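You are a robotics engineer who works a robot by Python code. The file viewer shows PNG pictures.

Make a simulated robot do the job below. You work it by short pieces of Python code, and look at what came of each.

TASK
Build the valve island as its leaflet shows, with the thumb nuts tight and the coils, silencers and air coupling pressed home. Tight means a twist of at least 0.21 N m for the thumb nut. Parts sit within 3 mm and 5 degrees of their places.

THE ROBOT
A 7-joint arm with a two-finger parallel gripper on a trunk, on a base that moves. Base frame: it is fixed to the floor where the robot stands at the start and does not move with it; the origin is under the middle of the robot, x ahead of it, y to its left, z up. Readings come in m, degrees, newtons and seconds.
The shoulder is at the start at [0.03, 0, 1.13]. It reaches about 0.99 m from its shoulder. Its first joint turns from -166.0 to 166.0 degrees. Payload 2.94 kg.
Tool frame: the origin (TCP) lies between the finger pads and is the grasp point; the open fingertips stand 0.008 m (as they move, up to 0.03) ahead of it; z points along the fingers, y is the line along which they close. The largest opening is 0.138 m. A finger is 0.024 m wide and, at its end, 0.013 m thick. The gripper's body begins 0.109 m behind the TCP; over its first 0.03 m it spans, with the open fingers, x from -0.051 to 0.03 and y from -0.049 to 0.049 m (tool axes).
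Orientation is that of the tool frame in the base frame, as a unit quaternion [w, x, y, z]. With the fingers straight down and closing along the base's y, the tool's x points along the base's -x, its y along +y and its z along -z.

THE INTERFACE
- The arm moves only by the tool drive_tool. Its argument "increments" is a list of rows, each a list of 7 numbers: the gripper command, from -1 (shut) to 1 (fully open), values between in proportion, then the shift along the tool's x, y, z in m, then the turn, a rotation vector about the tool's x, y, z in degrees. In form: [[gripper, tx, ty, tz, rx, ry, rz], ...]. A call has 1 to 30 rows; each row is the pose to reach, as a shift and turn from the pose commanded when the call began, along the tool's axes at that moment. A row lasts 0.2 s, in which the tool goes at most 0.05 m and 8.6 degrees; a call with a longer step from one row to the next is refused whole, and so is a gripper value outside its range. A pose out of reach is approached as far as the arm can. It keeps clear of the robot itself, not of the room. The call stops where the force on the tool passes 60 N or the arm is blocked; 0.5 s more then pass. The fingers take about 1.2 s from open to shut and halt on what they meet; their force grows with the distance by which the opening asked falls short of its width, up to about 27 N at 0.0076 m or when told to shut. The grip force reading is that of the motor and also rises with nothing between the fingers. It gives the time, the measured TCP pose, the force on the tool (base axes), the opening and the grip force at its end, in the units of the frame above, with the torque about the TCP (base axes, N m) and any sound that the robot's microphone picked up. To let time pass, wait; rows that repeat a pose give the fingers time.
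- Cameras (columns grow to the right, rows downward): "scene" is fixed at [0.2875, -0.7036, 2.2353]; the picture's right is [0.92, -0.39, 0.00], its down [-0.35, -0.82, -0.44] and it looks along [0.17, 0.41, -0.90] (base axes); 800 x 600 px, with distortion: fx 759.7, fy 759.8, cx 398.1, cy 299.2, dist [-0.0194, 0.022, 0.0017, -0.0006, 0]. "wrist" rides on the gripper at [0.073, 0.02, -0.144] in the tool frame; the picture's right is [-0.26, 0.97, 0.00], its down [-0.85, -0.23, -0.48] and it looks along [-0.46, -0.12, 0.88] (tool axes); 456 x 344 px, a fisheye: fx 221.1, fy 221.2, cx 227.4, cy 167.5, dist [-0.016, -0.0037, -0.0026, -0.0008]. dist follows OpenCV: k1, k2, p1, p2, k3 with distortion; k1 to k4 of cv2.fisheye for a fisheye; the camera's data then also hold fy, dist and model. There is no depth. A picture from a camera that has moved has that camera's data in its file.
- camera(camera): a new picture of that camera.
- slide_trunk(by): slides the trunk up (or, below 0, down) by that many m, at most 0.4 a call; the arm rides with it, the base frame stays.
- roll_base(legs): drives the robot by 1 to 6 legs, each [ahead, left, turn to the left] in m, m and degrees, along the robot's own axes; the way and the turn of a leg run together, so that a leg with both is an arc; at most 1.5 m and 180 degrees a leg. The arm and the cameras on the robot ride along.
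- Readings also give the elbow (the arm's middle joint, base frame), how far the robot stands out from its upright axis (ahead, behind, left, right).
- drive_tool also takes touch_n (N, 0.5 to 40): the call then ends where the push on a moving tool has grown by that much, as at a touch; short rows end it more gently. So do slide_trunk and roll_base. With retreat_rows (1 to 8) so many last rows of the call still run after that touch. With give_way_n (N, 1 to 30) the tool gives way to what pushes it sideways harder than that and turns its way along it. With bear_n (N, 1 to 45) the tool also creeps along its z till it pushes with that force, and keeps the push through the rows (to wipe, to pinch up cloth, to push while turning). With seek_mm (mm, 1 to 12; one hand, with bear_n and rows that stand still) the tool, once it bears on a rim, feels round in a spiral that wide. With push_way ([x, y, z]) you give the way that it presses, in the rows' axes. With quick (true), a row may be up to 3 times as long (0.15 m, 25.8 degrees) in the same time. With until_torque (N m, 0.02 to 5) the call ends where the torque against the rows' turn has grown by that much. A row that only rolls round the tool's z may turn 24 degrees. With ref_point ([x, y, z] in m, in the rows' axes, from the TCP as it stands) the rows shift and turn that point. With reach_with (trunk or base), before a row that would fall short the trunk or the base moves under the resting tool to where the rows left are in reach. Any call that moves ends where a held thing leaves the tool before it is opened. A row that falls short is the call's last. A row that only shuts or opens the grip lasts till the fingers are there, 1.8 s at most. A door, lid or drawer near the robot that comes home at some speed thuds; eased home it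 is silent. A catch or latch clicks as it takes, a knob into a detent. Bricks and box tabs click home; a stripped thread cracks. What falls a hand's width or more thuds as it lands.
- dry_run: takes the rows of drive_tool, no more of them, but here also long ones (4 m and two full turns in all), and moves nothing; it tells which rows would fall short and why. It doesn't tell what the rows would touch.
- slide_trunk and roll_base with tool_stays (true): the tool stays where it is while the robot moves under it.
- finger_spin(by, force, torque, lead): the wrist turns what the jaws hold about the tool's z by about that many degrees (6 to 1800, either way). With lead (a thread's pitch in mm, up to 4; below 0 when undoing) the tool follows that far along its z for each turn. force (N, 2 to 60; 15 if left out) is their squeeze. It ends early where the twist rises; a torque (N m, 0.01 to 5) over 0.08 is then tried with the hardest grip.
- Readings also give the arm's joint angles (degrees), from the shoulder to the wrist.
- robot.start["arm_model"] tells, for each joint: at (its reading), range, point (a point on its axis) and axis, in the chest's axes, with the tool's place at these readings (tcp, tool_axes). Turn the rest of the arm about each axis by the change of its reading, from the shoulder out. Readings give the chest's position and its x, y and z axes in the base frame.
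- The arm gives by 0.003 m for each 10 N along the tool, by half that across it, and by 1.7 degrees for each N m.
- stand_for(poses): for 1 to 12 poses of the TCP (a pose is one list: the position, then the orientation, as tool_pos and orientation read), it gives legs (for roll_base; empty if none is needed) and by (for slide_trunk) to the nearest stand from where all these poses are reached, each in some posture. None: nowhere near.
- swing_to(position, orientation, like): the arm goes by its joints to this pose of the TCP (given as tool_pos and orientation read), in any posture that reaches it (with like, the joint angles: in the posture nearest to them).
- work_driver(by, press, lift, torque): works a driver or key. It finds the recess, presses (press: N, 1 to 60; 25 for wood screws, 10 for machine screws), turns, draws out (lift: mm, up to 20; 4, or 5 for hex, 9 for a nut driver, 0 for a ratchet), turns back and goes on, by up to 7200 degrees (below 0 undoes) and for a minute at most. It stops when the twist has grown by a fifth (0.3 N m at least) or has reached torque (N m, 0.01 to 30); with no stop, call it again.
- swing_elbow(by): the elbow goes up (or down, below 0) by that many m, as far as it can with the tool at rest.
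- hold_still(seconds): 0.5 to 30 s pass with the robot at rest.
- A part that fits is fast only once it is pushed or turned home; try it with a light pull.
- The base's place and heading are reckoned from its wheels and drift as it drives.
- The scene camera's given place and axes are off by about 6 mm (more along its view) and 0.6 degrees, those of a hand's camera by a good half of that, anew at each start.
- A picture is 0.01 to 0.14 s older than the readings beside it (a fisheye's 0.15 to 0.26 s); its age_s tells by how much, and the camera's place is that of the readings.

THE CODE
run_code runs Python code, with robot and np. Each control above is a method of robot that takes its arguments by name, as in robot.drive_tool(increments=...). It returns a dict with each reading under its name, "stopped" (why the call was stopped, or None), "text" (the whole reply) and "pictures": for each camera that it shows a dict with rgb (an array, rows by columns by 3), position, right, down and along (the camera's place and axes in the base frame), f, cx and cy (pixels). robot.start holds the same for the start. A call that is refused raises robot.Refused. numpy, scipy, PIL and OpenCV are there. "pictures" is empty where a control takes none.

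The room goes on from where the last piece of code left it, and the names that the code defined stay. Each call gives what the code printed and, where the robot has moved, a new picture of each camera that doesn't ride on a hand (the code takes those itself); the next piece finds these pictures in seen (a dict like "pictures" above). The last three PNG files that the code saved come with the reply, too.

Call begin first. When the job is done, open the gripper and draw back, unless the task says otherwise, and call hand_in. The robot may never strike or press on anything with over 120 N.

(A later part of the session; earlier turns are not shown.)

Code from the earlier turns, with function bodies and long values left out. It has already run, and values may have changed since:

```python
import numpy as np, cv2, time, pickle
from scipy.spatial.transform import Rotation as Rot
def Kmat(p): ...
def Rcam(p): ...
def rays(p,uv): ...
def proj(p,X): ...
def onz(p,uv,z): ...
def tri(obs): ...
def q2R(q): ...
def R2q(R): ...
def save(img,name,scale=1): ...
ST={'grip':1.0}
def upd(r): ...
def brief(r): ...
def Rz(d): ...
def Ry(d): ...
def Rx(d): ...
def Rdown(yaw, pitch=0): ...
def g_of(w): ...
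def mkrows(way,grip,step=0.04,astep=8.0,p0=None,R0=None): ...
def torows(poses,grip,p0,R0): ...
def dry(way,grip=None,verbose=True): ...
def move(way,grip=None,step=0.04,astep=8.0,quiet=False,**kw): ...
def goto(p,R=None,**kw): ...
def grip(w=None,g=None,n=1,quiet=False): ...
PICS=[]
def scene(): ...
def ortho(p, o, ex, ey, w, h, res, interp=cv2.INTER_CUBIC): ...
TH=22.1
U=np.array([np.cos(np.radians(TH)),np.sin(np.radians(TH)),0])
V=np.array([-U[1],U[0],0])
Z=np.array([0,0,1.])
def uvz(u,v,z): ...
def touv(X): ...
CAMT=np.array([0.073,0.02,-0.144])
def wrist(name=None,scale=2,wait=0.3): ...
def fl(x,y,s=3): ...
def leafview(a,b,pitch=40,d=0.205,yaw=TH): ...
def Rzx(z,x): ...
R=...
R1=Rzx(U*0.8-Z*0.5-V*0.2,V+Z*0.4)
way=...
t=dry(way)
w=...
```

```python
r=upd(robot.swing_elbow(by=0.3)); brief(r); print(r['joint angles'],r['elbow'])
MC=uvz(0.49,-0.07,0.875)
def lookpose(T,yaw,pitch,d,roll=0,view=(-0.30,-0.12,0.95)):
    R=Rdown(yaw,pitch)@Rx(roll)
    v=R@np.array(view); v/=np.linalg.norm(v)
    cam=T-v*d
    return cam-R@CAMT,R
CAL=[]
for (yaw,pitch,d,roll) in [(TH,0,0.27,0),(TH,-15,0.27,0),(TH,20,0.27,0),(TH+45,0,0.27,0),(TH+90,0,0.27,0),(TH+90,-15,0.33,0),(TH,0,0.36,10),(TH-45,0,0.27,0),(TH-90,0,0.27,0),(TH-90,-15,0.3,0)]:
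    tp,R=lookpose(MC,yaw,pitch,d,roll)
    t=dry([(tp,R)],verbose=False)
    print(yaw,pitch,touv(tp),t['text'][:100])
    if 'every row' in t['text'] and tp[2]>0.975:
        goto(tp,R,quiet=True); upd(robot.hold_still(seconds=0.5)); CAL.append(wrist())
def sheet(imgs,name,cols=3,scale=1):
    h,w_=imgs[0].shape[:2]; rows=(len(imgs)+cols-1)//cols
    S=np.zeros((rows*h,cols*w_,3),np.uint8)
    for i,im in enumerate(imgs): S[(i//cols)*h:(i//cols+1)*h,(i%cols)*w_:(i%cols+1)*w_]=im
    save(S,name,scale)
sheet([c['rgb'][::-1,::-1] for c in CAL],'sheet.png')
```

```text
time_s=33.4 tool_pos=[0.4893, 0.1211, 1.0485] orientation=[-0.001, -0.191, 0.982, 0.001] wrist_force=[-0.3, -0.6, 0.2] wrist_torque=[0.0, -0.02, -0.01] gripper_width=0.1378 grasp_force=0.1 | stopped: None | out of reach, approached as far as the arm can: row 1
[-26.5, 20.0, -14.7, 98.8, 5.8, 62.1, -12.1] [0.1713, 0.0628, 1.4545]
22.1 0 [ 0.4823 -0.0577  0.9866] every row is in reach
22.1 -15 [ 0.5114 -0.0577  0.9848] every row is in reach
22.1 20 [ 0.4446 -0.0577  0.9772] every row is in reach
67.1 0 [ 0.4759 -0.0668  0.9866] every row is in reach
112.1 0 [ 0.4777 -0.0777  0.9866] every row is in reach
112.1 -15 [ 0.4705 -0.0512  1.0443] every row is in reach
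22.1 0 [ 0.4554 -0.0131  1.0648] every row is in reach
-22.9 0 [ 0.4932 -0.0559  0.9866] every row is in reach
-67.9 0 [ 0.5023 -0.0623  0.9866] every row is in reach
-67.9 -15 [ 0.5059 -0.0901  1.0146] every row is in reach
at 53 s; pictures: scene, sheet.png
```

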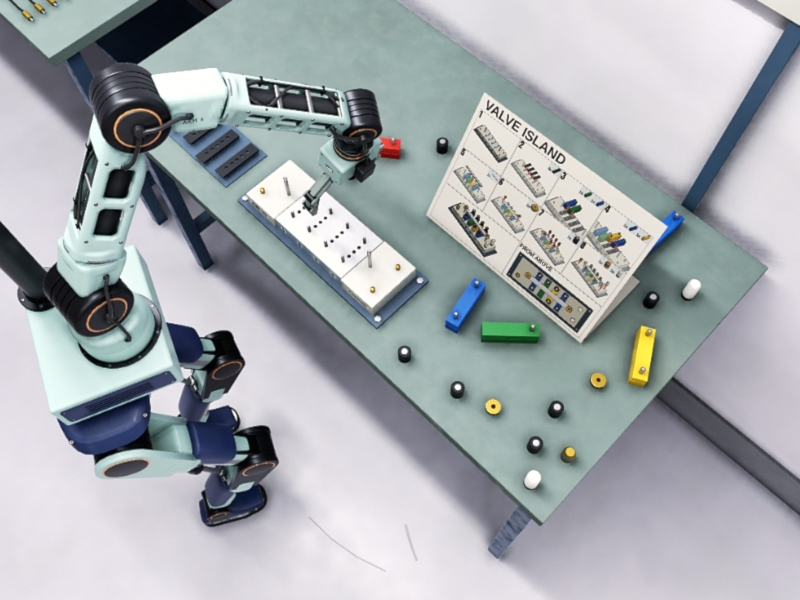

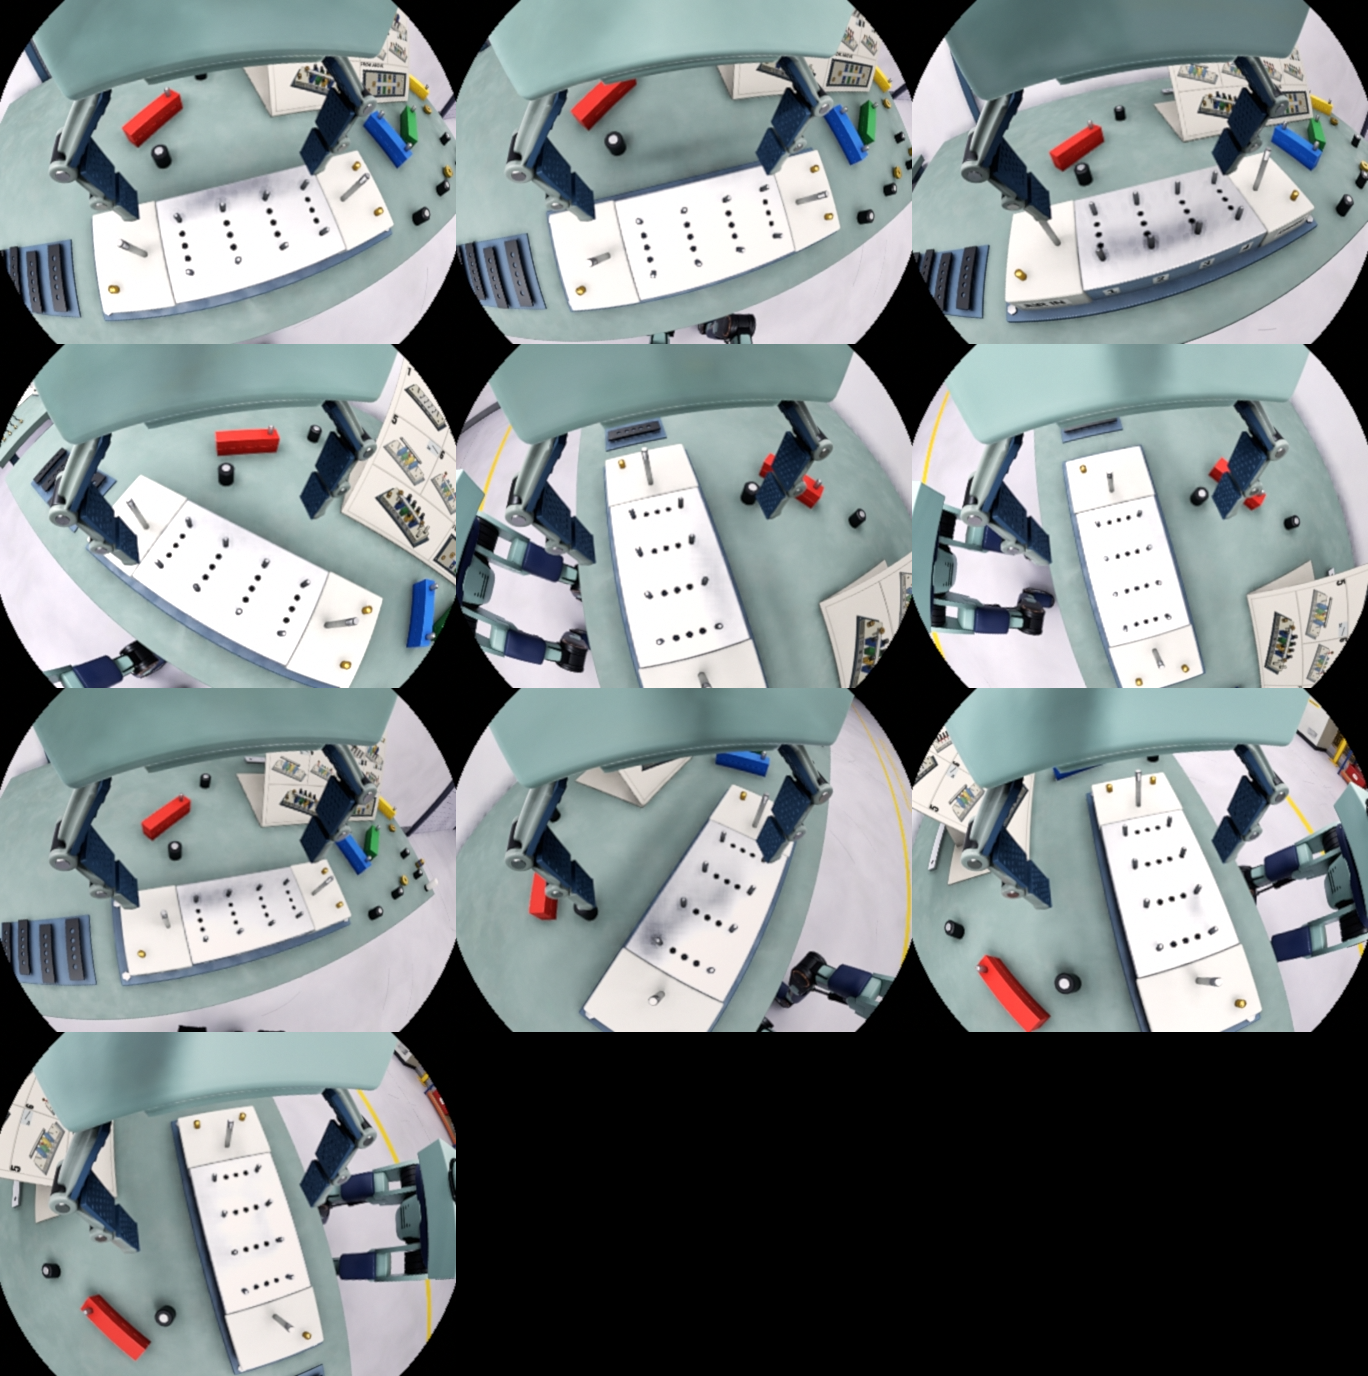

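```python
# triangulate a few ports by hand from the sheet
def sh(i,x,y): 
    x-= (i%3)*456; y-=(i//3)*344; return (455-x,343-y)
print(tri([(CAL[0],sh(0,185.5,245.5)),(CAL[3],sh(3,174,545)),(CAL[4],sh(4,650,513)),(CAL[8],sh(8,1186,940))]))
X,_=tri([(CAL[0],sh(0,185.5,245.5)),(CAL[3],sh(3,174,545)),(CAL[4],sh(4,650,513)),(CAL[8],sh(8,1186,940))]); print(touv(X))
zt=X[2]
sheet([ortho(c,uvz(0.49,-0.07,zt),-V,-U,0.44,0.16,0.0006) for c in CAL],'sheet.png',cols=2)
```

```text
(array([0.4305, 0.1651, 0.897 ]), [2.9264027809222273, 1.7374378797019296, 6.571103835809732, 5.04937743569756])
[ 0.461 -0.009  0.897]
at 53 s; pictures: sheet.png
```

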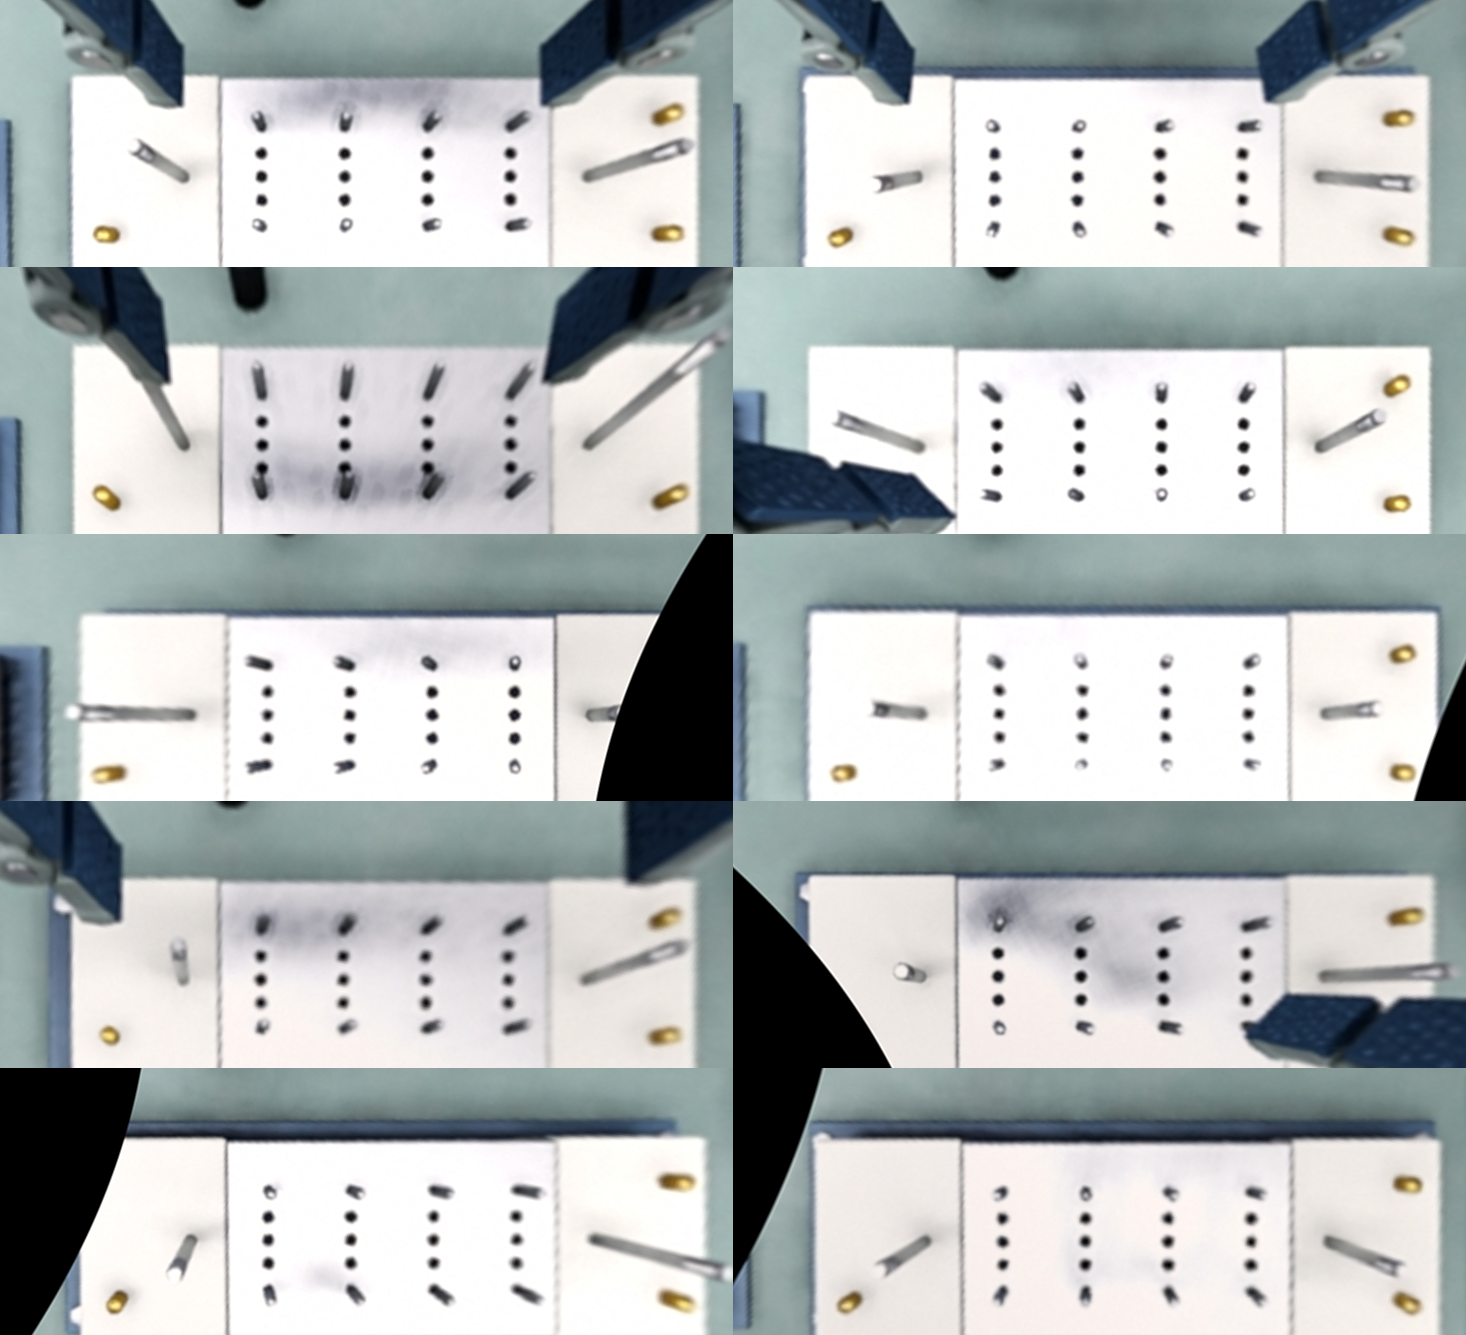

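```python
from scipy.optimize import least_squares
from scipy import ndimage as ndi
def gray(im): return im.astype(float)@np.array([.3,.5,.2])
def findports(c,cen,zt,ex_=-V,ey_=-U,res=0.0003,srch=0.006):
    # cen: centre of grid
    o=ortho(c,cen,ex_,ey_,0.22,0.08,res); g=gray(o)
    d=ndi.gaussian_filter(g,0.0012/res)-ndi.gaussian_filter(g,0.004/res)
    ny,nx=g.shape
    grid=[((i-1.5)*0.05,(j-1)*0.014) for i in range(4) for j in range(3)]
    best=None; n=int(srch/res)
    gi=np.array([[ny/2+b/res,nx/2+a/res] for a,b in grid]).round().astype(int)
    for dy in range(-n,n+1):
        for dx in range(-n,n+1):
            s=d[gi[:,0]+dy,gi[:,1]+dx].sum()
            if best is None or s<best[0]: best=(s,dx,dy)
    out=[]
    for k,(y,x) in enumerate(gi):
        x=x+best[1]; y=y+best[2]
        for it in range(4):
            m=int(0.0055/res); xi,yi=int(round(x)),int(round(y))
            yy,xx=np.mgrid[yi-m:yi+m+1,xi-m:xi+m+1]; pt=g[yi-m:yi+m+1,xi-m:xi+m+1]
            rr=np.hypot(xx-x,yy-y)*res
            ring=pt[(rr>0.0045)&(rr<0.0055)]; bg=np.median(ring); lo=pt[rr<0.002].min()
            wt=np.clip((bg-pt)/(bg-lo+1e-6)-0.3,0,0.5)*(rr<0.0047)
            if wt.sum()==0: break
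            x,y=(wt*xx).sum()/wt.sum(),(wt*yy).sum()/wt.sum()
        ok=(bg-lo>70) and (ring.min()>lo+0.55*(bg-lo))
        X=np.array(cen)+(x-nx/2)*res*ex_+(y-ny/2)*res*ey_
        if ok: out.append((k,proj(c,X)[0]))
    return out
cen=uvz(0.463,-0.0835,0.897)
OBS=[findports(c,cen,zt) for c in CAL]
print([len(o) for o in OBS])
Rm=Rot.from_matrix([c['tR'].T@Rcam(c) for c in CAL]).mean().as_matrix()
tm=np.mean([(Rcam(c)@Rm.T).T@(c['position']-c['tp']) for c in CAL],0); print(Rm,tm,np.std([(Rcam(c)@Rm.T).T@(c['position']-c['tp']) for c in CAL],0))
def corr(c,d):
    Rc=Rcam(c); Rt=Rc@Rm.T
    q=dict(c); q['position']=np.array(c['position'])+Rt@d[:3]
    Rn=Rt@Rot.from_rotvec(d[3:6]).as_matrix()@Rm
    q['right'],q['down'],q['along']=Rn[:,0],Rn[:,1],Rn[:,2]
    return q
def gridpts(m):
    Rr=Rz(m[3]); e1=-Rr[:,1]; e2=-Rr[:,0]
    return np.array([m[:3]+(i-1.5)*m[4]*e1+(j-1)*m[5]*e2 for i in range(4) for j in range(3)])
def resid(x,CAL=CAL,OBS=OBS):
    G=gridpts(x[6:12]); out=[]
    for c,ob in zip(CAL,OBS):
        q=corr(c,x[:6]); uv=proj(q,G)
        for k,o in ob: out.append(uv[k]-o)
    return np.concatenate(out)
x0=np.r_[np.zeros(6),cen,TH,0.05,0.014]
s=least_squares(resid,x0,x_scale=np.r_[[1e-3]*9,.1,1e-3,1e-3],loss='soft_l1',f_scale=0.5)
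print(s.x[:3]*1000,np.degrees(s.x[3:6]),s.x[6:],touv(s.x[6:9]),'rms',np.sqrt(np.mean(s.fun**2)))
i=0
for ob in OBS:
    e=s.fun[i:i+2*len(ob)].reshape(-1,2); i+=2*len(ob); print(e.mean(0),e.std(0))
cov=np.linalg.inv(s.jac.T@s.jac)*np.mean(s.fun**2); print(np.sqrt(np.diag(cov))*1000)
```

```text
[12, 12, 9, 12, 12, 12, 12, 12, 12, 12]
[[-0.2617 -0.8488 -0.4593]
 [ 0.9651 -0.2301 -0.1247]
 [ 0.0002 -0.4759  0.8795]] [ 0.0726  0.019  -0.1443] [0.0011 0.0008 0.001 ]
[ 3.3121 -1.676  -5.6572] [ 0.0811 -0.123  -0.1388] [ 0.4611  0.0955  0.8957 22.3337  0.0511  0.0143] [ 0.4632 -0.085   0.8957] rms 0.47312528024896516
[-0.3519 -0.0022] [0.2392 0.0946]
[-0.2341  0.5086] [0.0785 0.0819]
[-0.095  -0.0997] [0.1285 0.1096]
[-0.1801 -0.0421] [0.203  0.1108]
[0.4172 0.0367] [0.1159 0.0895]
[1.0359 0.0342] [0.0825 0.1027]
[-0.4199  0.4046] [0.142  0.1206]
[1.0299 0.0399] [0.0917 0.0719]
[-0.524  -0.2645] [0.0848 0.1132]
[ 0.1323 -0.7656] [0.1184 0.0666]
[  1.0957   0.9477   3.7451   3.5096   2.978   10.0646   0.3662   0.3973   0.5668 608.4636   0.6788   0.2107]
at 53 s; pictures: none, as the robot has not moved
```

```python
def alt(c,wp,wr):
    q=dict(c); Rc=Rcam(c); Rt=c['tR']@Rm
    Rn=Rc@Rot.from_rotvec(wr*Rot.from_matrix(Rc.T@Rt).as_rotvec()).as_matrix()
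    q['position']=(1-wp)*np.array(c['position'])+wp*(c['tp']+Rn@Rm.T@tm)
    q['right'],q['down'],q['along']=Rn[:,0],Rn[:,1],Rn[:,2]
    return q
for c in CAL: print((Rcam(c)@Rm.T).T@(c['position']-c['tp'])*1000, np.degrees(Rot.from_matrix(c['tR'].T@Rcam(c)@Rm.T).as_rotvec()), (c['position']-c['tp']-Rcam(c)@Rm.T@tm)*1000)
for wp,wr in [(0,0),(0.5,0),(1,0),(0.5,0.5),(1,1),(0,1)]:
    C2=[alt(c,wp,wr) for c in CAL]
    s2=least_squares(resid,x0,args=(C2,OBS),x_scale=np.r_[[1e-3]*9,.1,1e-3,1e-3])
    print(wp,wr,s2.x[:3]*1000,np.degrees(s2.x[3:6]),s2.x[6:],'rms',np.sqrt(np.mean(s2.fun**2)))
```

```text
[  72.0783   19.3857 -145.5874] [ 0.0075 -0.0809 -0.0278] [0.3718 0.5621 1.3237]
[  72.8656   19.9509 -143.955 ] [-0.0482  0.1049  0.0879] [-0.6406  0.7681 -0.2411]
[  71.8192   17.9593 -145.2832] [ 0.1009  0.0659 -0.0443] [ 0.7772 -0.8078  1.2329]
[  72.6708   18.9699 -143.5121] [ 0.0438  0.0099 -0.0189] [ 0.0146 -0.0525 -0.752 ]
[  74.3532   19.2948 -142.4098] [0.0782 0.093  0.1802] [ 0.3746 -1.7036 -1.8574]
[  74.7815   19.6303 -144.269 ] [-0.0233 -0.0446 -0.0759] [ 0.1787 -2.1633  0.5574]
[  72.9425   18.2755 -143.0977] [-0.1414 -0.0849  0.1163] [ 0.0487 -0.9634 -1.0245]
[  71.2706   17.9096 -144.3613] [ 0.0994  0.0082 -0.0292] [ 0.8349 -1.5295  0.0977]
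[  72.0078   20.3471 -144.4659] [-0.1138 -0.0065 -0.0991] [ 1.4841 -0.0632  0.2067]
[  71.5253   18.2577 -145.7033] [-0.0031 -0.065  -0.0892] [-0.1449 -1.6153  1.1008]
0 0 [ 2.6265 -2.3898 -3.2013] [-0.0064 -0.1279 -0.238 ] [ 0.4613  0.0956  0.8953 22.3984  0.0506  0.0142] rms 0.4673727431605293
0.5 0 [ 0.2689 -2.1343  2.7438] [-0.0614 -0.0649  0.3023] [ 0.4613  0.0968  0.8942 21.8526  0.0496  0.0139] rms 0.38938069070158277
1 0 [-0.7701 -1.1183  3.0896] [-0.1171  0.0819  0.9375] [ 0.4608  0.0976  0.8935 21.2158  0.0496  0.0139] rms 0.5153286984954961
0.5 0.5 [ 0.6732 -2.865   3.2152] [-0.1746 -0.1631  0.1503] [ 0.4613  0.0969  0.8942 21.9851  0.0495  0.0139] rms 0.3755437006062553
1 1 [ 0.0672 -1.902   1.7631] [-0.221   0.0291  0.5743] [ 0.4608  0.0974  0.8937 21.5664  0.0498  0.014 ] rms 0.5377511932080337
0 1 [ 3.3475 -4.597   0.2551] [-0.3463 -0.4673 -0.5214] [ 0.4614  0.0959  0.895  22.6182  0.05    0.014 ] rms 0.3853663452476271
at 53 s; pictures: none, as the robot has not moved
```

```python
h3=r'''
AM=robot.start['arm_model']
def fk(r):
    q=np.array(r['joint angles'])-np.array(AM['at'])
    p=np.array(AM['tcp'],float); R=np.array(AM['tool_axes'],float).T
    for j in range(6,-1,-1):
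        a=np.array(AM['axis'][j],float); a/=np.linalg.norm(a); o=np.array(AM['point'][j])
        Q=Rot.from_rotvec(a*np.radians(q[j])).as_matrix(); p=o+Q@(p-o); R=Q@R
    C=np.array(r['chest axes']).T
    return np.array(r['chest position'])+C@p, C@R
def resync():
    ST['cp']=ST['p'].copy(); ST['cR']=ST['R'].copy()
def dry(way,grip=None,verbose=True):
    grip=ST['grip'] if grip is None else grip
    ps=mkrows(way,grip,step=0.1,astep=20,p0=ST['cp'],R0=ST['cR'])
    r=robot.dry_run(increments=torows(ps,grip,ST['cp'],ST['cR']))
    if verbose: print(r['text'])
    return 'every row is in reach' in r['text']
def move(way,grip=None,step=0.04,astep=8.0,quiet=False,hold=0,**kw):
    if grip is not None: ST['grip']=grip
    ps=mkrows(way,ST['grip'],step,astep,p0=ST['cp'],R0=ST['cR'])
    ps+= [ps[-1]]*hold
    while ps:
        n=30
        while n>1 and np.degrees(max(Rot.from_matrix(ST['cR'].T@Ri).magnitude() for _,Ri in ps[:n]))>150: n-=1
        chunk,ps=ps[:n],ps[n:]
        r=upd(robot.drive_tool(increments=torows(chunk,ST['grip'],ST['cp'],ST['cR']),**kw))
        bad=r['stopped'] or 'out of reach' in r['text'] or 'short' in r['text']
        if bad:
            resync(); break
        ST['cp'],ST['cR']=chunk[-1][0].copy(),chunk[-1][1].copy()
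    ST['bad']=bool(bad)
    if not quiet or bad: brief(r)
    return r
def goto(p,R=None,**kw): return move([(p,R)],**kw)
def wrist(name=None,scale=2,wait=0.3):
    time.sleep(wait)
    r=robot.camera(camera='wrist'); p=r['pictures']['wrist']
    p['tp']=ST['p'].copy(); p['tR']=ST['R'].copy(); p['cp']=ST['cp'].copy(); p['cR']=ST['cR'].copy(); p['r']={k:v for k,v in ST['r'].items() if k!='pictures'}
    p['gw']=ST['r'].get('gripper_width'); p['id']=len(PICS); PICS.append(p)
    if name: save(p['rgb'][::-1,::-1],name,scale)
    return p
'''
exec(h3); resync()
print('stud top',touv(tri([(CAL[0],sh(0,122,243)),(CAL[2],sh(2,1031,207)),(CAL[4],sh(4,645,451)),(CAL[8],sh(8,1216,982))])[0]))
MC=np.array([0.4612,0.0968,0.8945])
CAL2=[]
for (yaw,pitch,d,roll) in [(TH-90,0,0.26,0),(TH-110,10,0.28,0),(TH-60,-10,0.26,-12),(TH-30,10,0.26,12),(TH,-20,0.26,0),(TH,0,0.26,-15),(TH,0,0.26,15),(TH,10,0.4,0),(TH+30,-10,0.26,12),(TH+60,10,0.27,-12),(TH+90,0,0.26,0),(TH+120,-10,0.28,0),(TH+90,20,0.3,0),(TH+45,0,0.38,0),(TH,0,0.26,0)]:
    tp,R=lookpose(MC,yaw,pitch,d,roll)
    low=min((tp+R@np.array([x,y,0.01]))[2] for x in(-.012,.012) for y in (-.085,.085))
    if low<0.972: tp[2]+=0.972-low
    if dry([(tp,R)],verbose=False):
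        goto(tp,R,quiet=True); upd(robot.hold_still(seconds=0.5)); c=wrist(); CAL2.append(c)
        Rt=Rcam(c)@Rm.T; pf,Rf=fk(c['r'])
        print(yaw,(c['tp']-c['cp'])*1000,(c['position']-Rt@tm-c['cp'])*1000,(pf-c['cp'])*1000,np.degrees(Rot.from_matrix(c['tR']@c['cR'].T).as_rotvec()).round(2),np.degrees(Rot.from_matrix(Rt@c['cR'].T).as_rotvec()).round(2))
    else: print('skip',yaw)
```

```text
stud top [0.4647 0.0389 0.9554]
-67.9 [-0.7975  1.642  -0.6522] [ 0.3069  2.0644 -1.3218] [-1.5918  1.0726 -0.2718] [ 0.03 -0.16  0.17] [-0.03 -0.34  0.17]
-87.9 [ 0.2814 -0.2484  1.6126] [ 0.5945 -0.0594  1.4834] [-0.6449  0.0314  1.8512] [ 0.02 -0.35  0.37] [-0.01 -0.36  0.26]
-37.9 [-0.2486  0.2387  0.3793] [-0.3709  0.249   1.721 ] [-2.4506 -0.0496  0.5933] [ 0.11 -0.2   0.12] [ 0.16 -0.21  0.06]
-7.899999999999999 [-2.2048 -0.5549  0.1793] [-1.1534 -2.2237  0.6497] [-2.1663 -1.3833  1.4307] [-0.02 -0.07  0.05] [-0.02 -0.01  0.06]
22.1 [-0.3776 -0.9494  0.5898] [-0.0573 -0.5508 -0.2494] [-0.4081 -0.9987 -0.1394] [-0.04 -0.18  0.04] [-0.16 -0.08  0.1 ]
22.1 [ 1.4688 -0.5509 -0.9589] [ 1.228  -1.1705 -0.6636] [ 1.3232 -1.6732 -0.2248] [-0.3  -0.31  0.09] [-0.22 -0.32  0.11]
22.1 [ 0.6628 -0.7437 -0.9589] [ 0.3204 -1.2213 -1.2196] [ 0.7563 -1.4127  0.3247] [ 0.17 -0.2   0.03] [0.05 0.07 0.17]
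22.1 [-3.158  -0.396   2.4598] [-2.418  -0.7372  1.7884] [-3.863  -0.4316  3.2326] [-0.08 -0.08  0.13] [-0.04 -0.12  0.19]
52.1 [ 0.8715  2.9902 -3.5207] [-0.186   2.3378 -2.6953] [-0.686   2.4126 -1.6371] [-0.09  0.1   0.22] [-0.12  0.14  0.21]
82.1 [-1.1686 -1.0114  0.103 ] [-1.9638 -2.6443 -0.1402] [-0.9878 -1.0564  0.1989] [-0.03 -0.04  0.05] [-0.   -0.13  0.04]
112.1 [-1.9025 -1.342   1.1478] [-0.846  -1.102   0.1523] [ 1.0133 -1.5318  1.4866] [-0.16 -0.03  0.07] [-0.03  0.04  0.17]
142.1 [0.7511 0.2043 1.5925] [-0.4617 -1.4429  0.4201] [ 0.9703 -1.0737  0.3402] [-0.21 -0.36  0.05] [-0.13 -0.2   0.08]
112.1 [ 0.1916 -0.123   0.4312] [-0.5115 -1.5181 -0.1591] [ 0.8483 -1.6017  0.1399] [-0.24 -0.06  0.49] [-0.34  0.04  0.29]
67.1 [0.64   0.3075 3.139 ] [-0.9253  0.108   1.6317] [ 0.7693 -1.7188  1.5735] [-0.03 -0.16  0.06] [-0.12 -0.11 -0.  ]
22.1 [ 0.058  -1.5975  3.5478] [-0.8847 -2.1411  3.0252] [ 1.2411 -3.1328  3.1347] [-0.13  0.09  0.16] [-0.11  0.11  0.08]
at 81 s; pictures: scene
```

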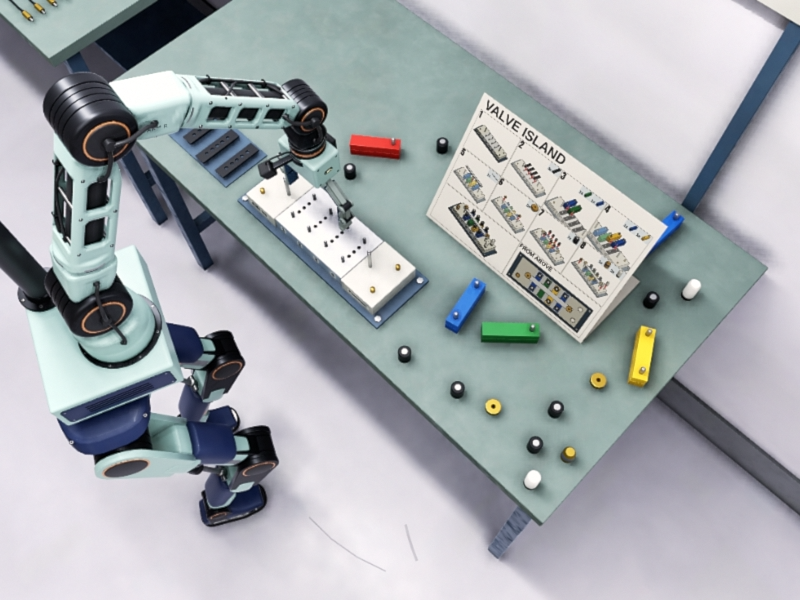

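```python
ALL=CAL+CAL2
Rm=Rot.from_matrix([c['tR'].T@Rcam(c) for c in ALL]).mean().as_matrix()
tm=np.mean([(Rcam(c)@Rm.T).T@(c['position']-c['tp']) for c in ALL],0); print(Rm,tm)
OBS2=[findports(c,MC,MC[2]) for c in ALL]; print([len(o) for o in OBS2])
def toolpose(c,wp=0.5,wr=0.5):
    Rc=Rcam(c)@Rm.T
    Rt=Rc@Rot.from_rotvec(wr*Rot.from_matrix(Rc.T@c['tR']).as_rotvec()).as_matrix()
    return (1-wp)*(c['position']-Rt@tm)+wp*c['tp'],Rt
def mkcam(c,p,R,d):
    q=dict(c); q['position']=p+R@(tm+d[:3]); Rn=R@Rot.from_rotvec(d[3:6]).as_matrix()@Rm
    q['right'],q['down'],q['along']=Rn[:,0],Rn[:,1],Rn[:,2]; q['P']=p; q['Rt']=R
    return q
N=len(ALL); TP=[toolpose(c) for c in ALL]
def res2(x,fix=True,sp=0.0004,sr=np.radians(0.06)):
    m=x[6:12].copy()
    G=gridpts(m); out=[]
    for i,(c,ob) in enumerate(zip(ALL,OBS2)):
        e=x[12+6*i:18+6*i]
        q=mkcam(c,TP[i][0]+e[:3],Rot.from_rotvec(e[3:]).as_matrix()@TP[i][1],x[:6]); uv=proj(q,G)
        for k,o in ob: out.append((uv[k]-o)/0.1)
        out.append(e[:3]/sp); out.append(e[3:]/sr)
    out.append(x[:3]/0.003); out.append(x[3:6]/np.radians(0.35))
    if fix: out.append([(m[4]-0.05)/1e-6,(m[5]-0.014)/1e-6])
    return np.concatenate(out)
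x0=np.r_[np.zeros(6),MC,TH,0.05,0.014,np.zeros(6*N)]
for fix in (False,True):
    s=least_squares(res2,x0,args=(fix,),x_scale=np.r_[[1e-3]*9,.1,1e-3,1e-3,[1e-3]*6*N])
    cov=np.linalg.inv(s.jac.T@s.jac); sd=np.sqrt(np.diag(cov))
    print(s.x[:3]*1000,np.degrees(s.x[3:6]),s.x[6:12],'chi',np.sqrt(np.mean(s.fun**2)),'sd',sd[:3]*1000,np.degrees(sd[3:6]),sd[6:12])
    E=s.x[12:].reshape(-1,6); print(E[:,:3].std(0)*1000,np.degrees(E[:,3:].std(0)))
DC=s.x[:6].copy(); MAN=s.x[6:12].copy()
```

```text
[[-0.2617 -0.8489 -0.4593]
 [ 0.9651 -0.2302 -0.1246]
 [ 0.0001 -0.4759  0.8795]] [ 0.0728  0.0191 -0.1441]
[12, 12, 9, 12, 12, 12, 12, 12, 12, 12, 12, 12, 12, 12, 12, 12, 12, 12, 12, 12, 12, 12, 12, 12, 12]
[-0.2973 -1.0174  0.404 ] [0.1544 0.0603 0.3678] [ 0.4613  0.097   0.8951 21.7916  0.0499  0.014 ] chi 0.7174223099212476 sd [0.293  0.3035 0.7224] [0.0417 0.0419 0.1528] [0.0001 0.0001 0.0004 0.1522 0.0001 0.    ]
[0.441  0.4875 0.4115] [0.029  0.0248 0.0333]
[-0.0806 -0.9458 -0.2008] [0.1557 0.0562 0.3602] [ 0.4613  0.097   0.8951 21.799   0.05    0.014 ] chi 0.7232695740802196 sd [0.2217 0.2953 0.4097] [0.0417 0.0419 0.1527] [0.0001 0.0001 0.0004 0.1521 0.     0.    ]
[0.4443 0.4973 0.4034] [0.0297 0.0249 0.0329]
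at 81 s; pictures: none, as the robot has not moved
```

```python
TH=21.8
U=np.array([np.cos(np.radians(TH)),np.sin(np.radians(TH)),0]); V=np.array([-U[1],U[0],0])
MC=MAN[:3].copy(); print(touv(MC))
def cc(c):
    p,R=toolpose(c); return mkcam(c,p,R,DC)
def snap(name=None,scale=3):
    upd(robot.hold_still(seconds=0.5)); c=cc(wrist(wait=0.05))
    if name: save(c['rgb'][::-1,::-1],name,scale)
    ST['last']=c
    return c
print(touv(onz(cc(CAL[6]),[sh(6,78,950),sh(6,47,955),sh(6,24,950)],0.862)))
GC=uvz(0.465,0.29,0.86)
GV=[]
for (yaw,pitch,d) in [(TH,0,0.24),(TH,35,0.25),(TH+60,10,0.24)]:
    tp,R=lookpose(GC,yaw,pitch,d)
    way=[(np.r_[ST['cp'][:2],1.02],None),(np.r_[tp[:2],1.02],R),(tp,R)] if not GV else [(tp,R)]
    print(touv(tp))
    if dry(way):
        move(way); GV.append(snap(f'w{len(GV)}.png'))
```

```text
[ 0.4643 -0.0813  0.8951]
[[0.4508 0.2005 0.862 ]
 [0.4447 0.2688 0.862 ]
 [0.454  0.3292 0.862 ]]
[0.4662 0.2987 0.9432]
every row is in reach
time_s=84.4 tool_pos=[0.3205, 0.4502, 0.9445] orientation=[0.0, -0.188, 0.982, -0.001] wrist_force=[-0.2, 0.5, 0.6] wrist_torque=[-0.04, -0.03, -0.02] gripper_width=0.1378 grasp_force=0.1 | stopped: None | joints allow a turn about the tool's z of: [180.0, -250.0]
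[0.4104 0.2999 0.9349]
every row is in reach
time_s=86.3 tool_pos=[0.2694, 0.429, 0.9351] orientation=[0.297, -0.183, 0.935, 0.057] wrist_force=[0.3, -0.6, -0.8] wrist_torque=[0.03, 0.06, 0.01] gripper_width=0.1378 grasp_force=0.0 | stopped: None | joints allow a turn about the tool's z of: [40.0, -290.0]
[0.4509 0.2829 0.9422]
every row is in reach
time_s=88.9 tool_pos=[0.3127, 0.4277, 0.9423] orientation=[0.065, -0.655, 0.751, 0.059] wrist_force=[-0.7, 0.4, 0.2] wrist_torque=[-0.03, 0.02, -0.01] gripper_width=0.1378 grasp_force=0.0 | stopped: None | joints allow a turn about the tool's z of: [250.0, -190.0]
at 89 s; pictures: scene, w0.png, w1.png, w2.png
```

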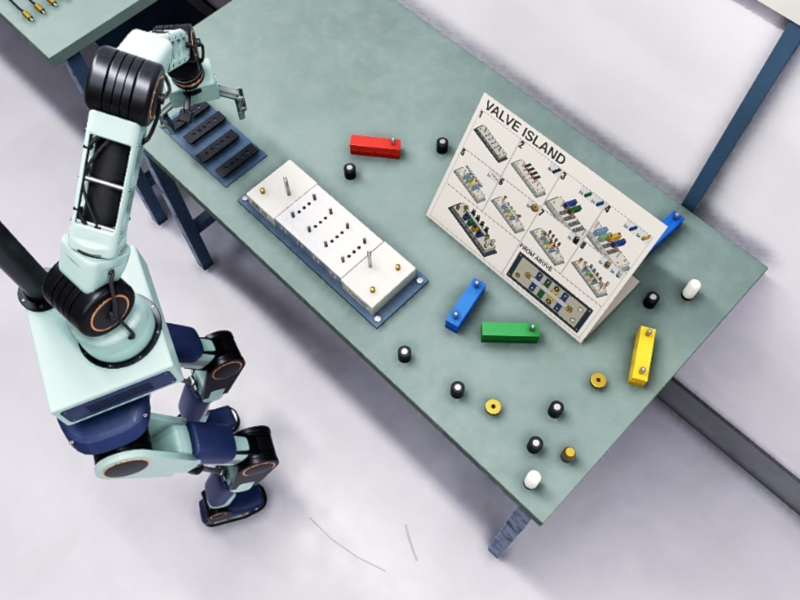

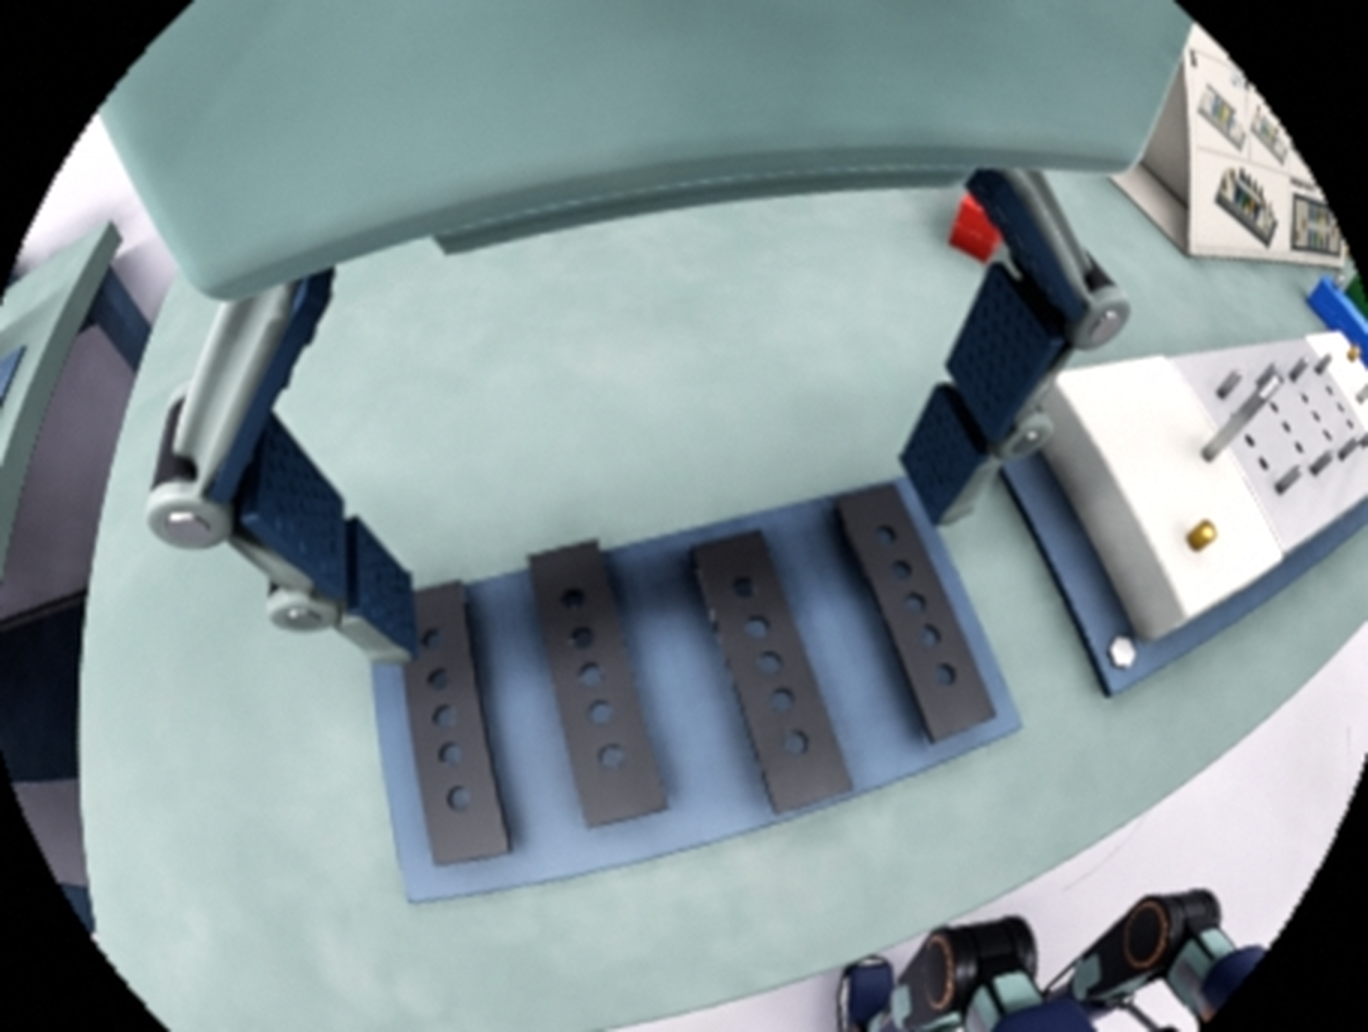

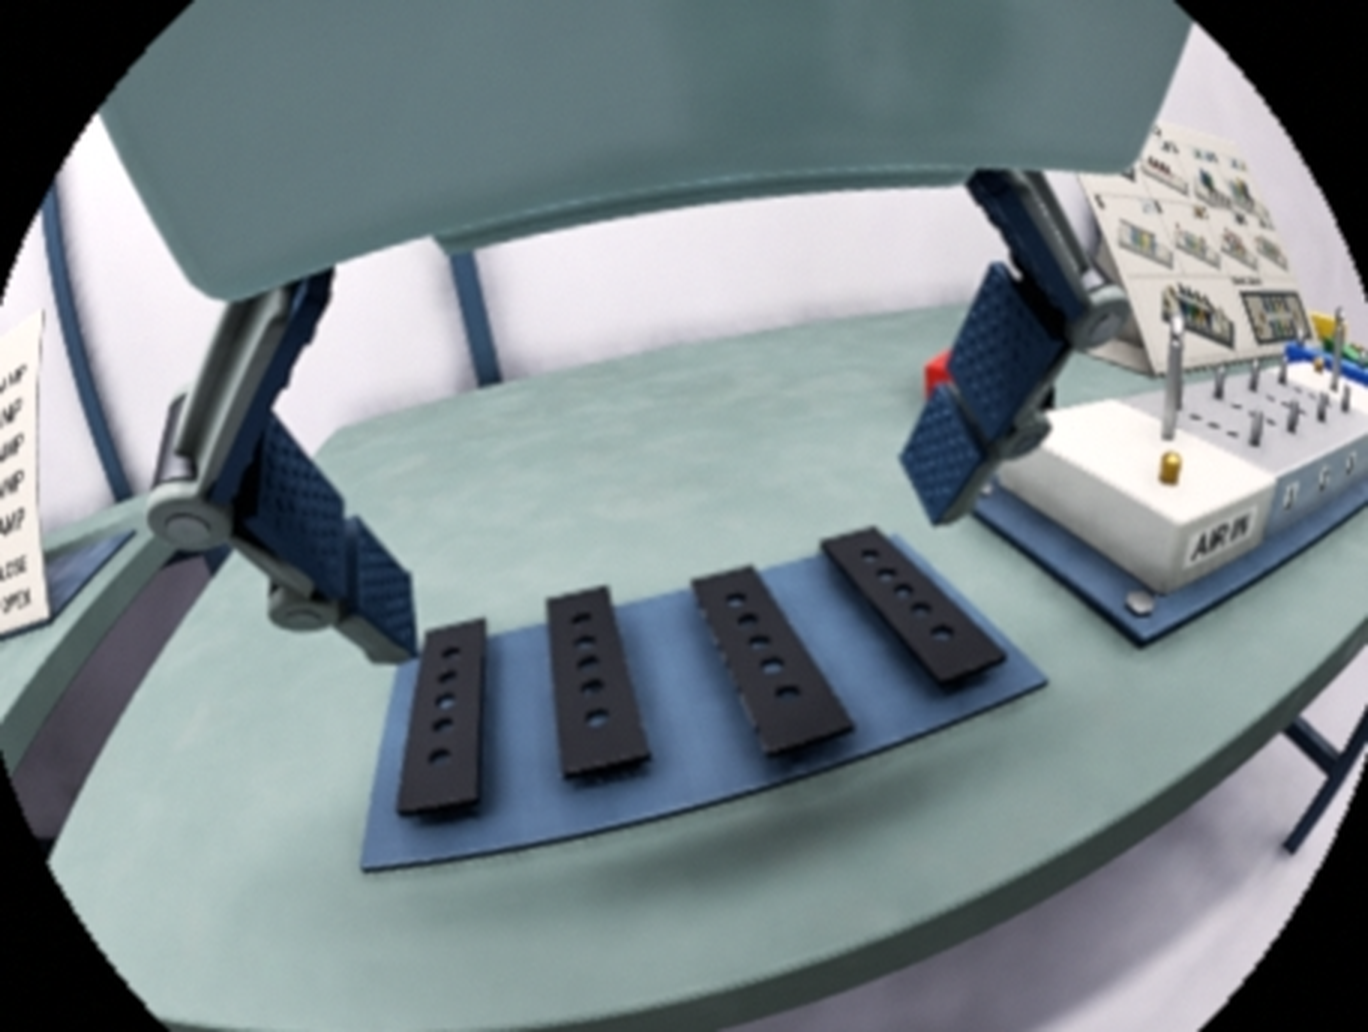

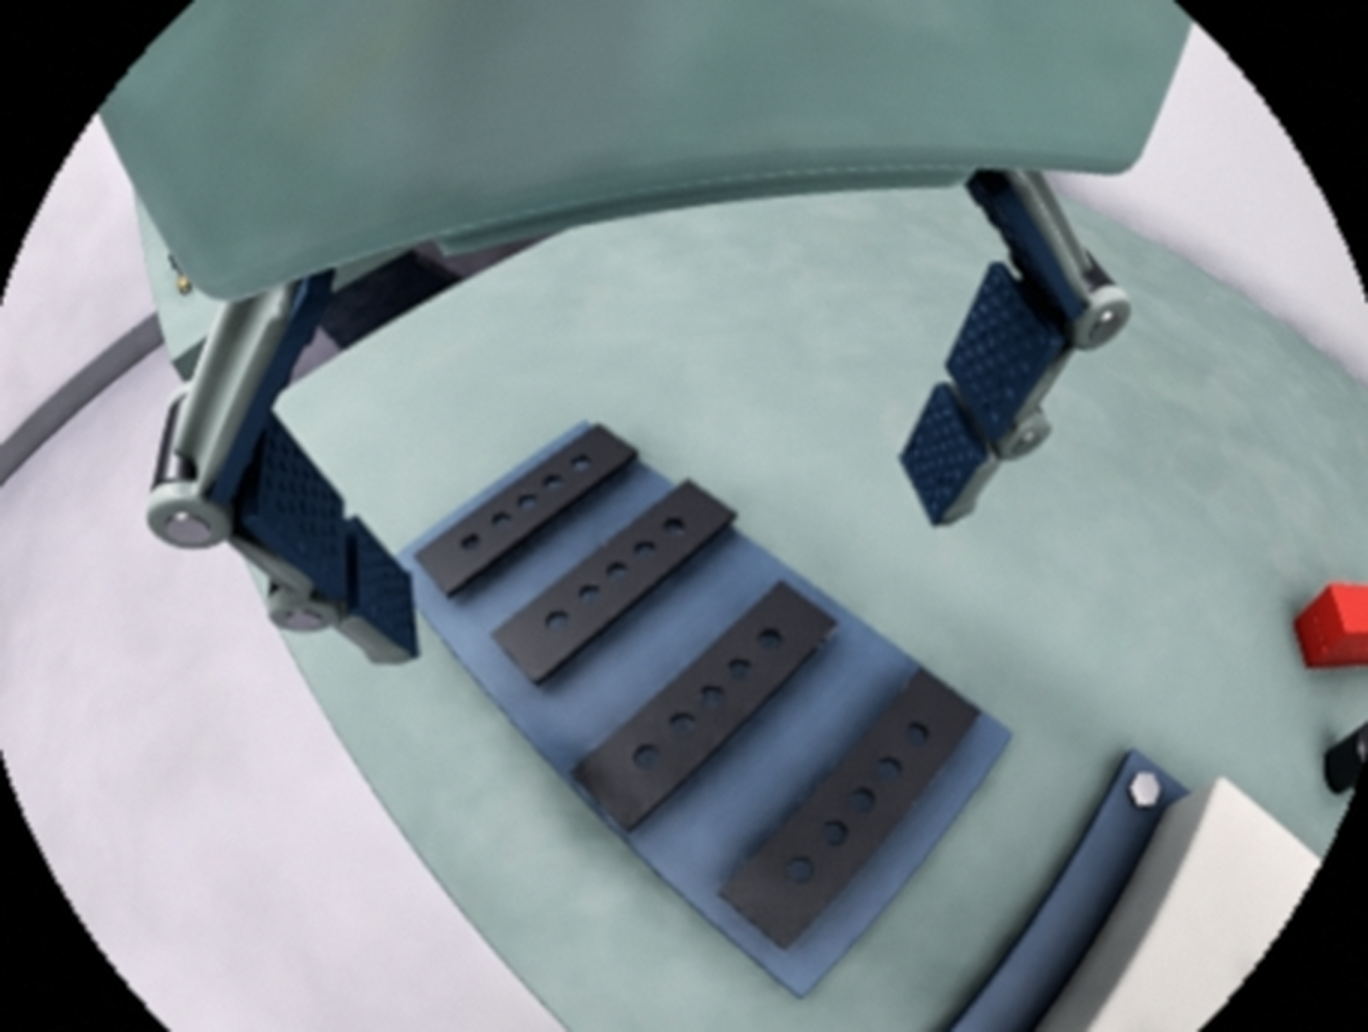

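```python
def T3(*a): 
    X,e=tri([(GV[i],fl(*xy)) for i,xy in enumerate(a) if xy is not None]); print(touv(X),np.round(e,2)); return X
print('tray'); T3((1021,727),(1046,682),(800,996)); T3((408,901),(362,869),None); T3((897,478),(895,534),(1012,735))
print('g1'); T3((996,716),(1005,655),(785,948)); T3((932,741),(946,681),(720,893)); T3((892,484),(876,526),(980,712)); T3((836,495),(822,541),(921,667))
print('g2'); T3((851,789),(853,726),(632,826)); T3((775,811),(771,750),(573,773)); T3((759,531),(751,565),(838,623)); T3((693,547),(692,579),(783,581))
print('g3'); T3((667,807),(650,757),(541,682)); T3((590,826),(565,773),(492,635)); T3((597,540),(608,587),(737,512)); T3((528,555),(547,598),(689,480))
print('holes g2');T3((796,740),(788,691),(646,756));T3((769,660),(759,644),(711,694));T3((743,586),(736,599),(770,637))
print('plate corner');T3((1109,693),(1142,640),None)
```

```text
tray
[0.3944 0.1796 0.8532] [0.28 0.25 0.19]
[0.3952 0.4184 0.8519] [0.38 0.43]
[0.5146 0.18   0.8512] [2.68 1.69 1.7 ]
g1
[0.4022 0.1952 0.8661] [0.06 0.23 0.22]
[0.4022 0.2212 0.8647] [1.16 1.39 0.36]
[0.5047 0.1949 0.866 ] [0.74 0.6  0.22]
[0.5056 0.2213 0.8656] [0.61 0.35 0.58]
g2
[0.3976 0.256  0.8643] [0.68 0.43 0.87]
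[0.3976 0.2827 0.8647] [0.96 0.71 0.69]
[0.4996 0.256  0.8655] [0.42 0.35 0.5 ]
[0.4996 0.2822 0.866 ] [0.56 0.33 0.38]
g3
[0.4104 0.3171 0.8624] [0.54 0.14 0.42]
[0.4093 0.3435 0.8654] [0.35 0.14 0.31]
[0.5131 0.317  0.8644] [0.16 0.23 0.3 ]
[0.5127 0.3437 0.8656] [0.49 0.33 0.62]
holes g2
[0.4185 0.2694 0.8668] [0.73 0.22 0.75]
[0.449  0.2696 0.8649] [0.77 0.48 0.69]
[0.4786 0.2695 0.8658] [0.42 0.4  0.4 ]
plate corner
[0.3906 0.1325 0.8556] [0.29 0.33]
at 89 s; pictures: none, as the robot has not moved
```

```python
goto(uvz(0.60,0.28,0.96),Rdown(TH))
FP={}
for wd in (0.08,0.045,0.028,0.0):
    grip(wd); FP[wd]=snap()
sheet([cv2.resize(FP[k]['rgb'][::-1,::-1][60:260,110:340],None,fx=3,fy=3,interpolation=cv2.INTER_CUBIC) for k in FP],'sheet.png',cols=2)
```

```text
time_s=91.5 tool_pos=[0.4512, 0.4832, 0.9593] orientation=[-0.001, -0.189, 0.982, 0.001] wrist_force=[0.2, 0.3, -0.1] wrist_torque=[0.02, -0.01, -0.01] gripper_width=0.1378 grasp_force=0.0 | stopped: None | joints allow a turn about the tool's z of: [150.0, -220.0]
time_s=92.4 tool_pos=[0.4514, 0.4836, 0.9594] orientation=[0.0, -0.189, 0.982, 0.001] wrist_force=[0.9, -0.3, -0.7] wrist_torque=[-0.01, -0.01, -0.04] gripper_width=0.0799 grasp_force=0.1 | stopped: None | mean force: [-0.12, 0.08, 0.14] ; joints allow a turn about the tool's z of: [150.0, -220.0]
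time_s=93.7 tool_pos=[0.4514, 0.4837, 0.9594] orientation=[0.0, -0.189, 0.982, 0.001] wrist_force=[0.1, 0.2, 0.2] wrist_torque=[0.05, -0.01, -0.02] gripper_width=0.0453 grasp_force=0.1 | stopped: None | mean force: [0.18, 0.13, -0.06] ; joints allow a turn about the tool's z of: [150.0, -220.0]
time_s=94.8 tool_pos=[0.4514, 0.4837, 0.9594] orientation=[0.0, -0.189, 0.982, 0.001] wrist_force=[0.4, 0.2, -0.3] wrist_torque=[-0.04, 0.04, -0.02] gripper_width=0.0286 grasp_force=0.0 | stopped: None | mean force: [-0.14, 0.07, 0.02] ; joints allow a turn about the tool's z of: [150.0, -220.0]
time_s=96.1 tool_pos=[0.4514, 0.4837, 0.9594] orientation=[0.0, -0.189, 0.982, 0.001] wrist_force=[-0.3, 0.5, 0.1] wrist_torque=[-0.01, 0.0, 0.0] gripper_width=0.0004 grasp_force=19.6 | stopped: None | mean force: [-0.1, -0.01, -0.43] ; joints allow a turn about the tool's z of: [150.0, -220.0]
at 97 s; pictures: scene, sheet.png
```

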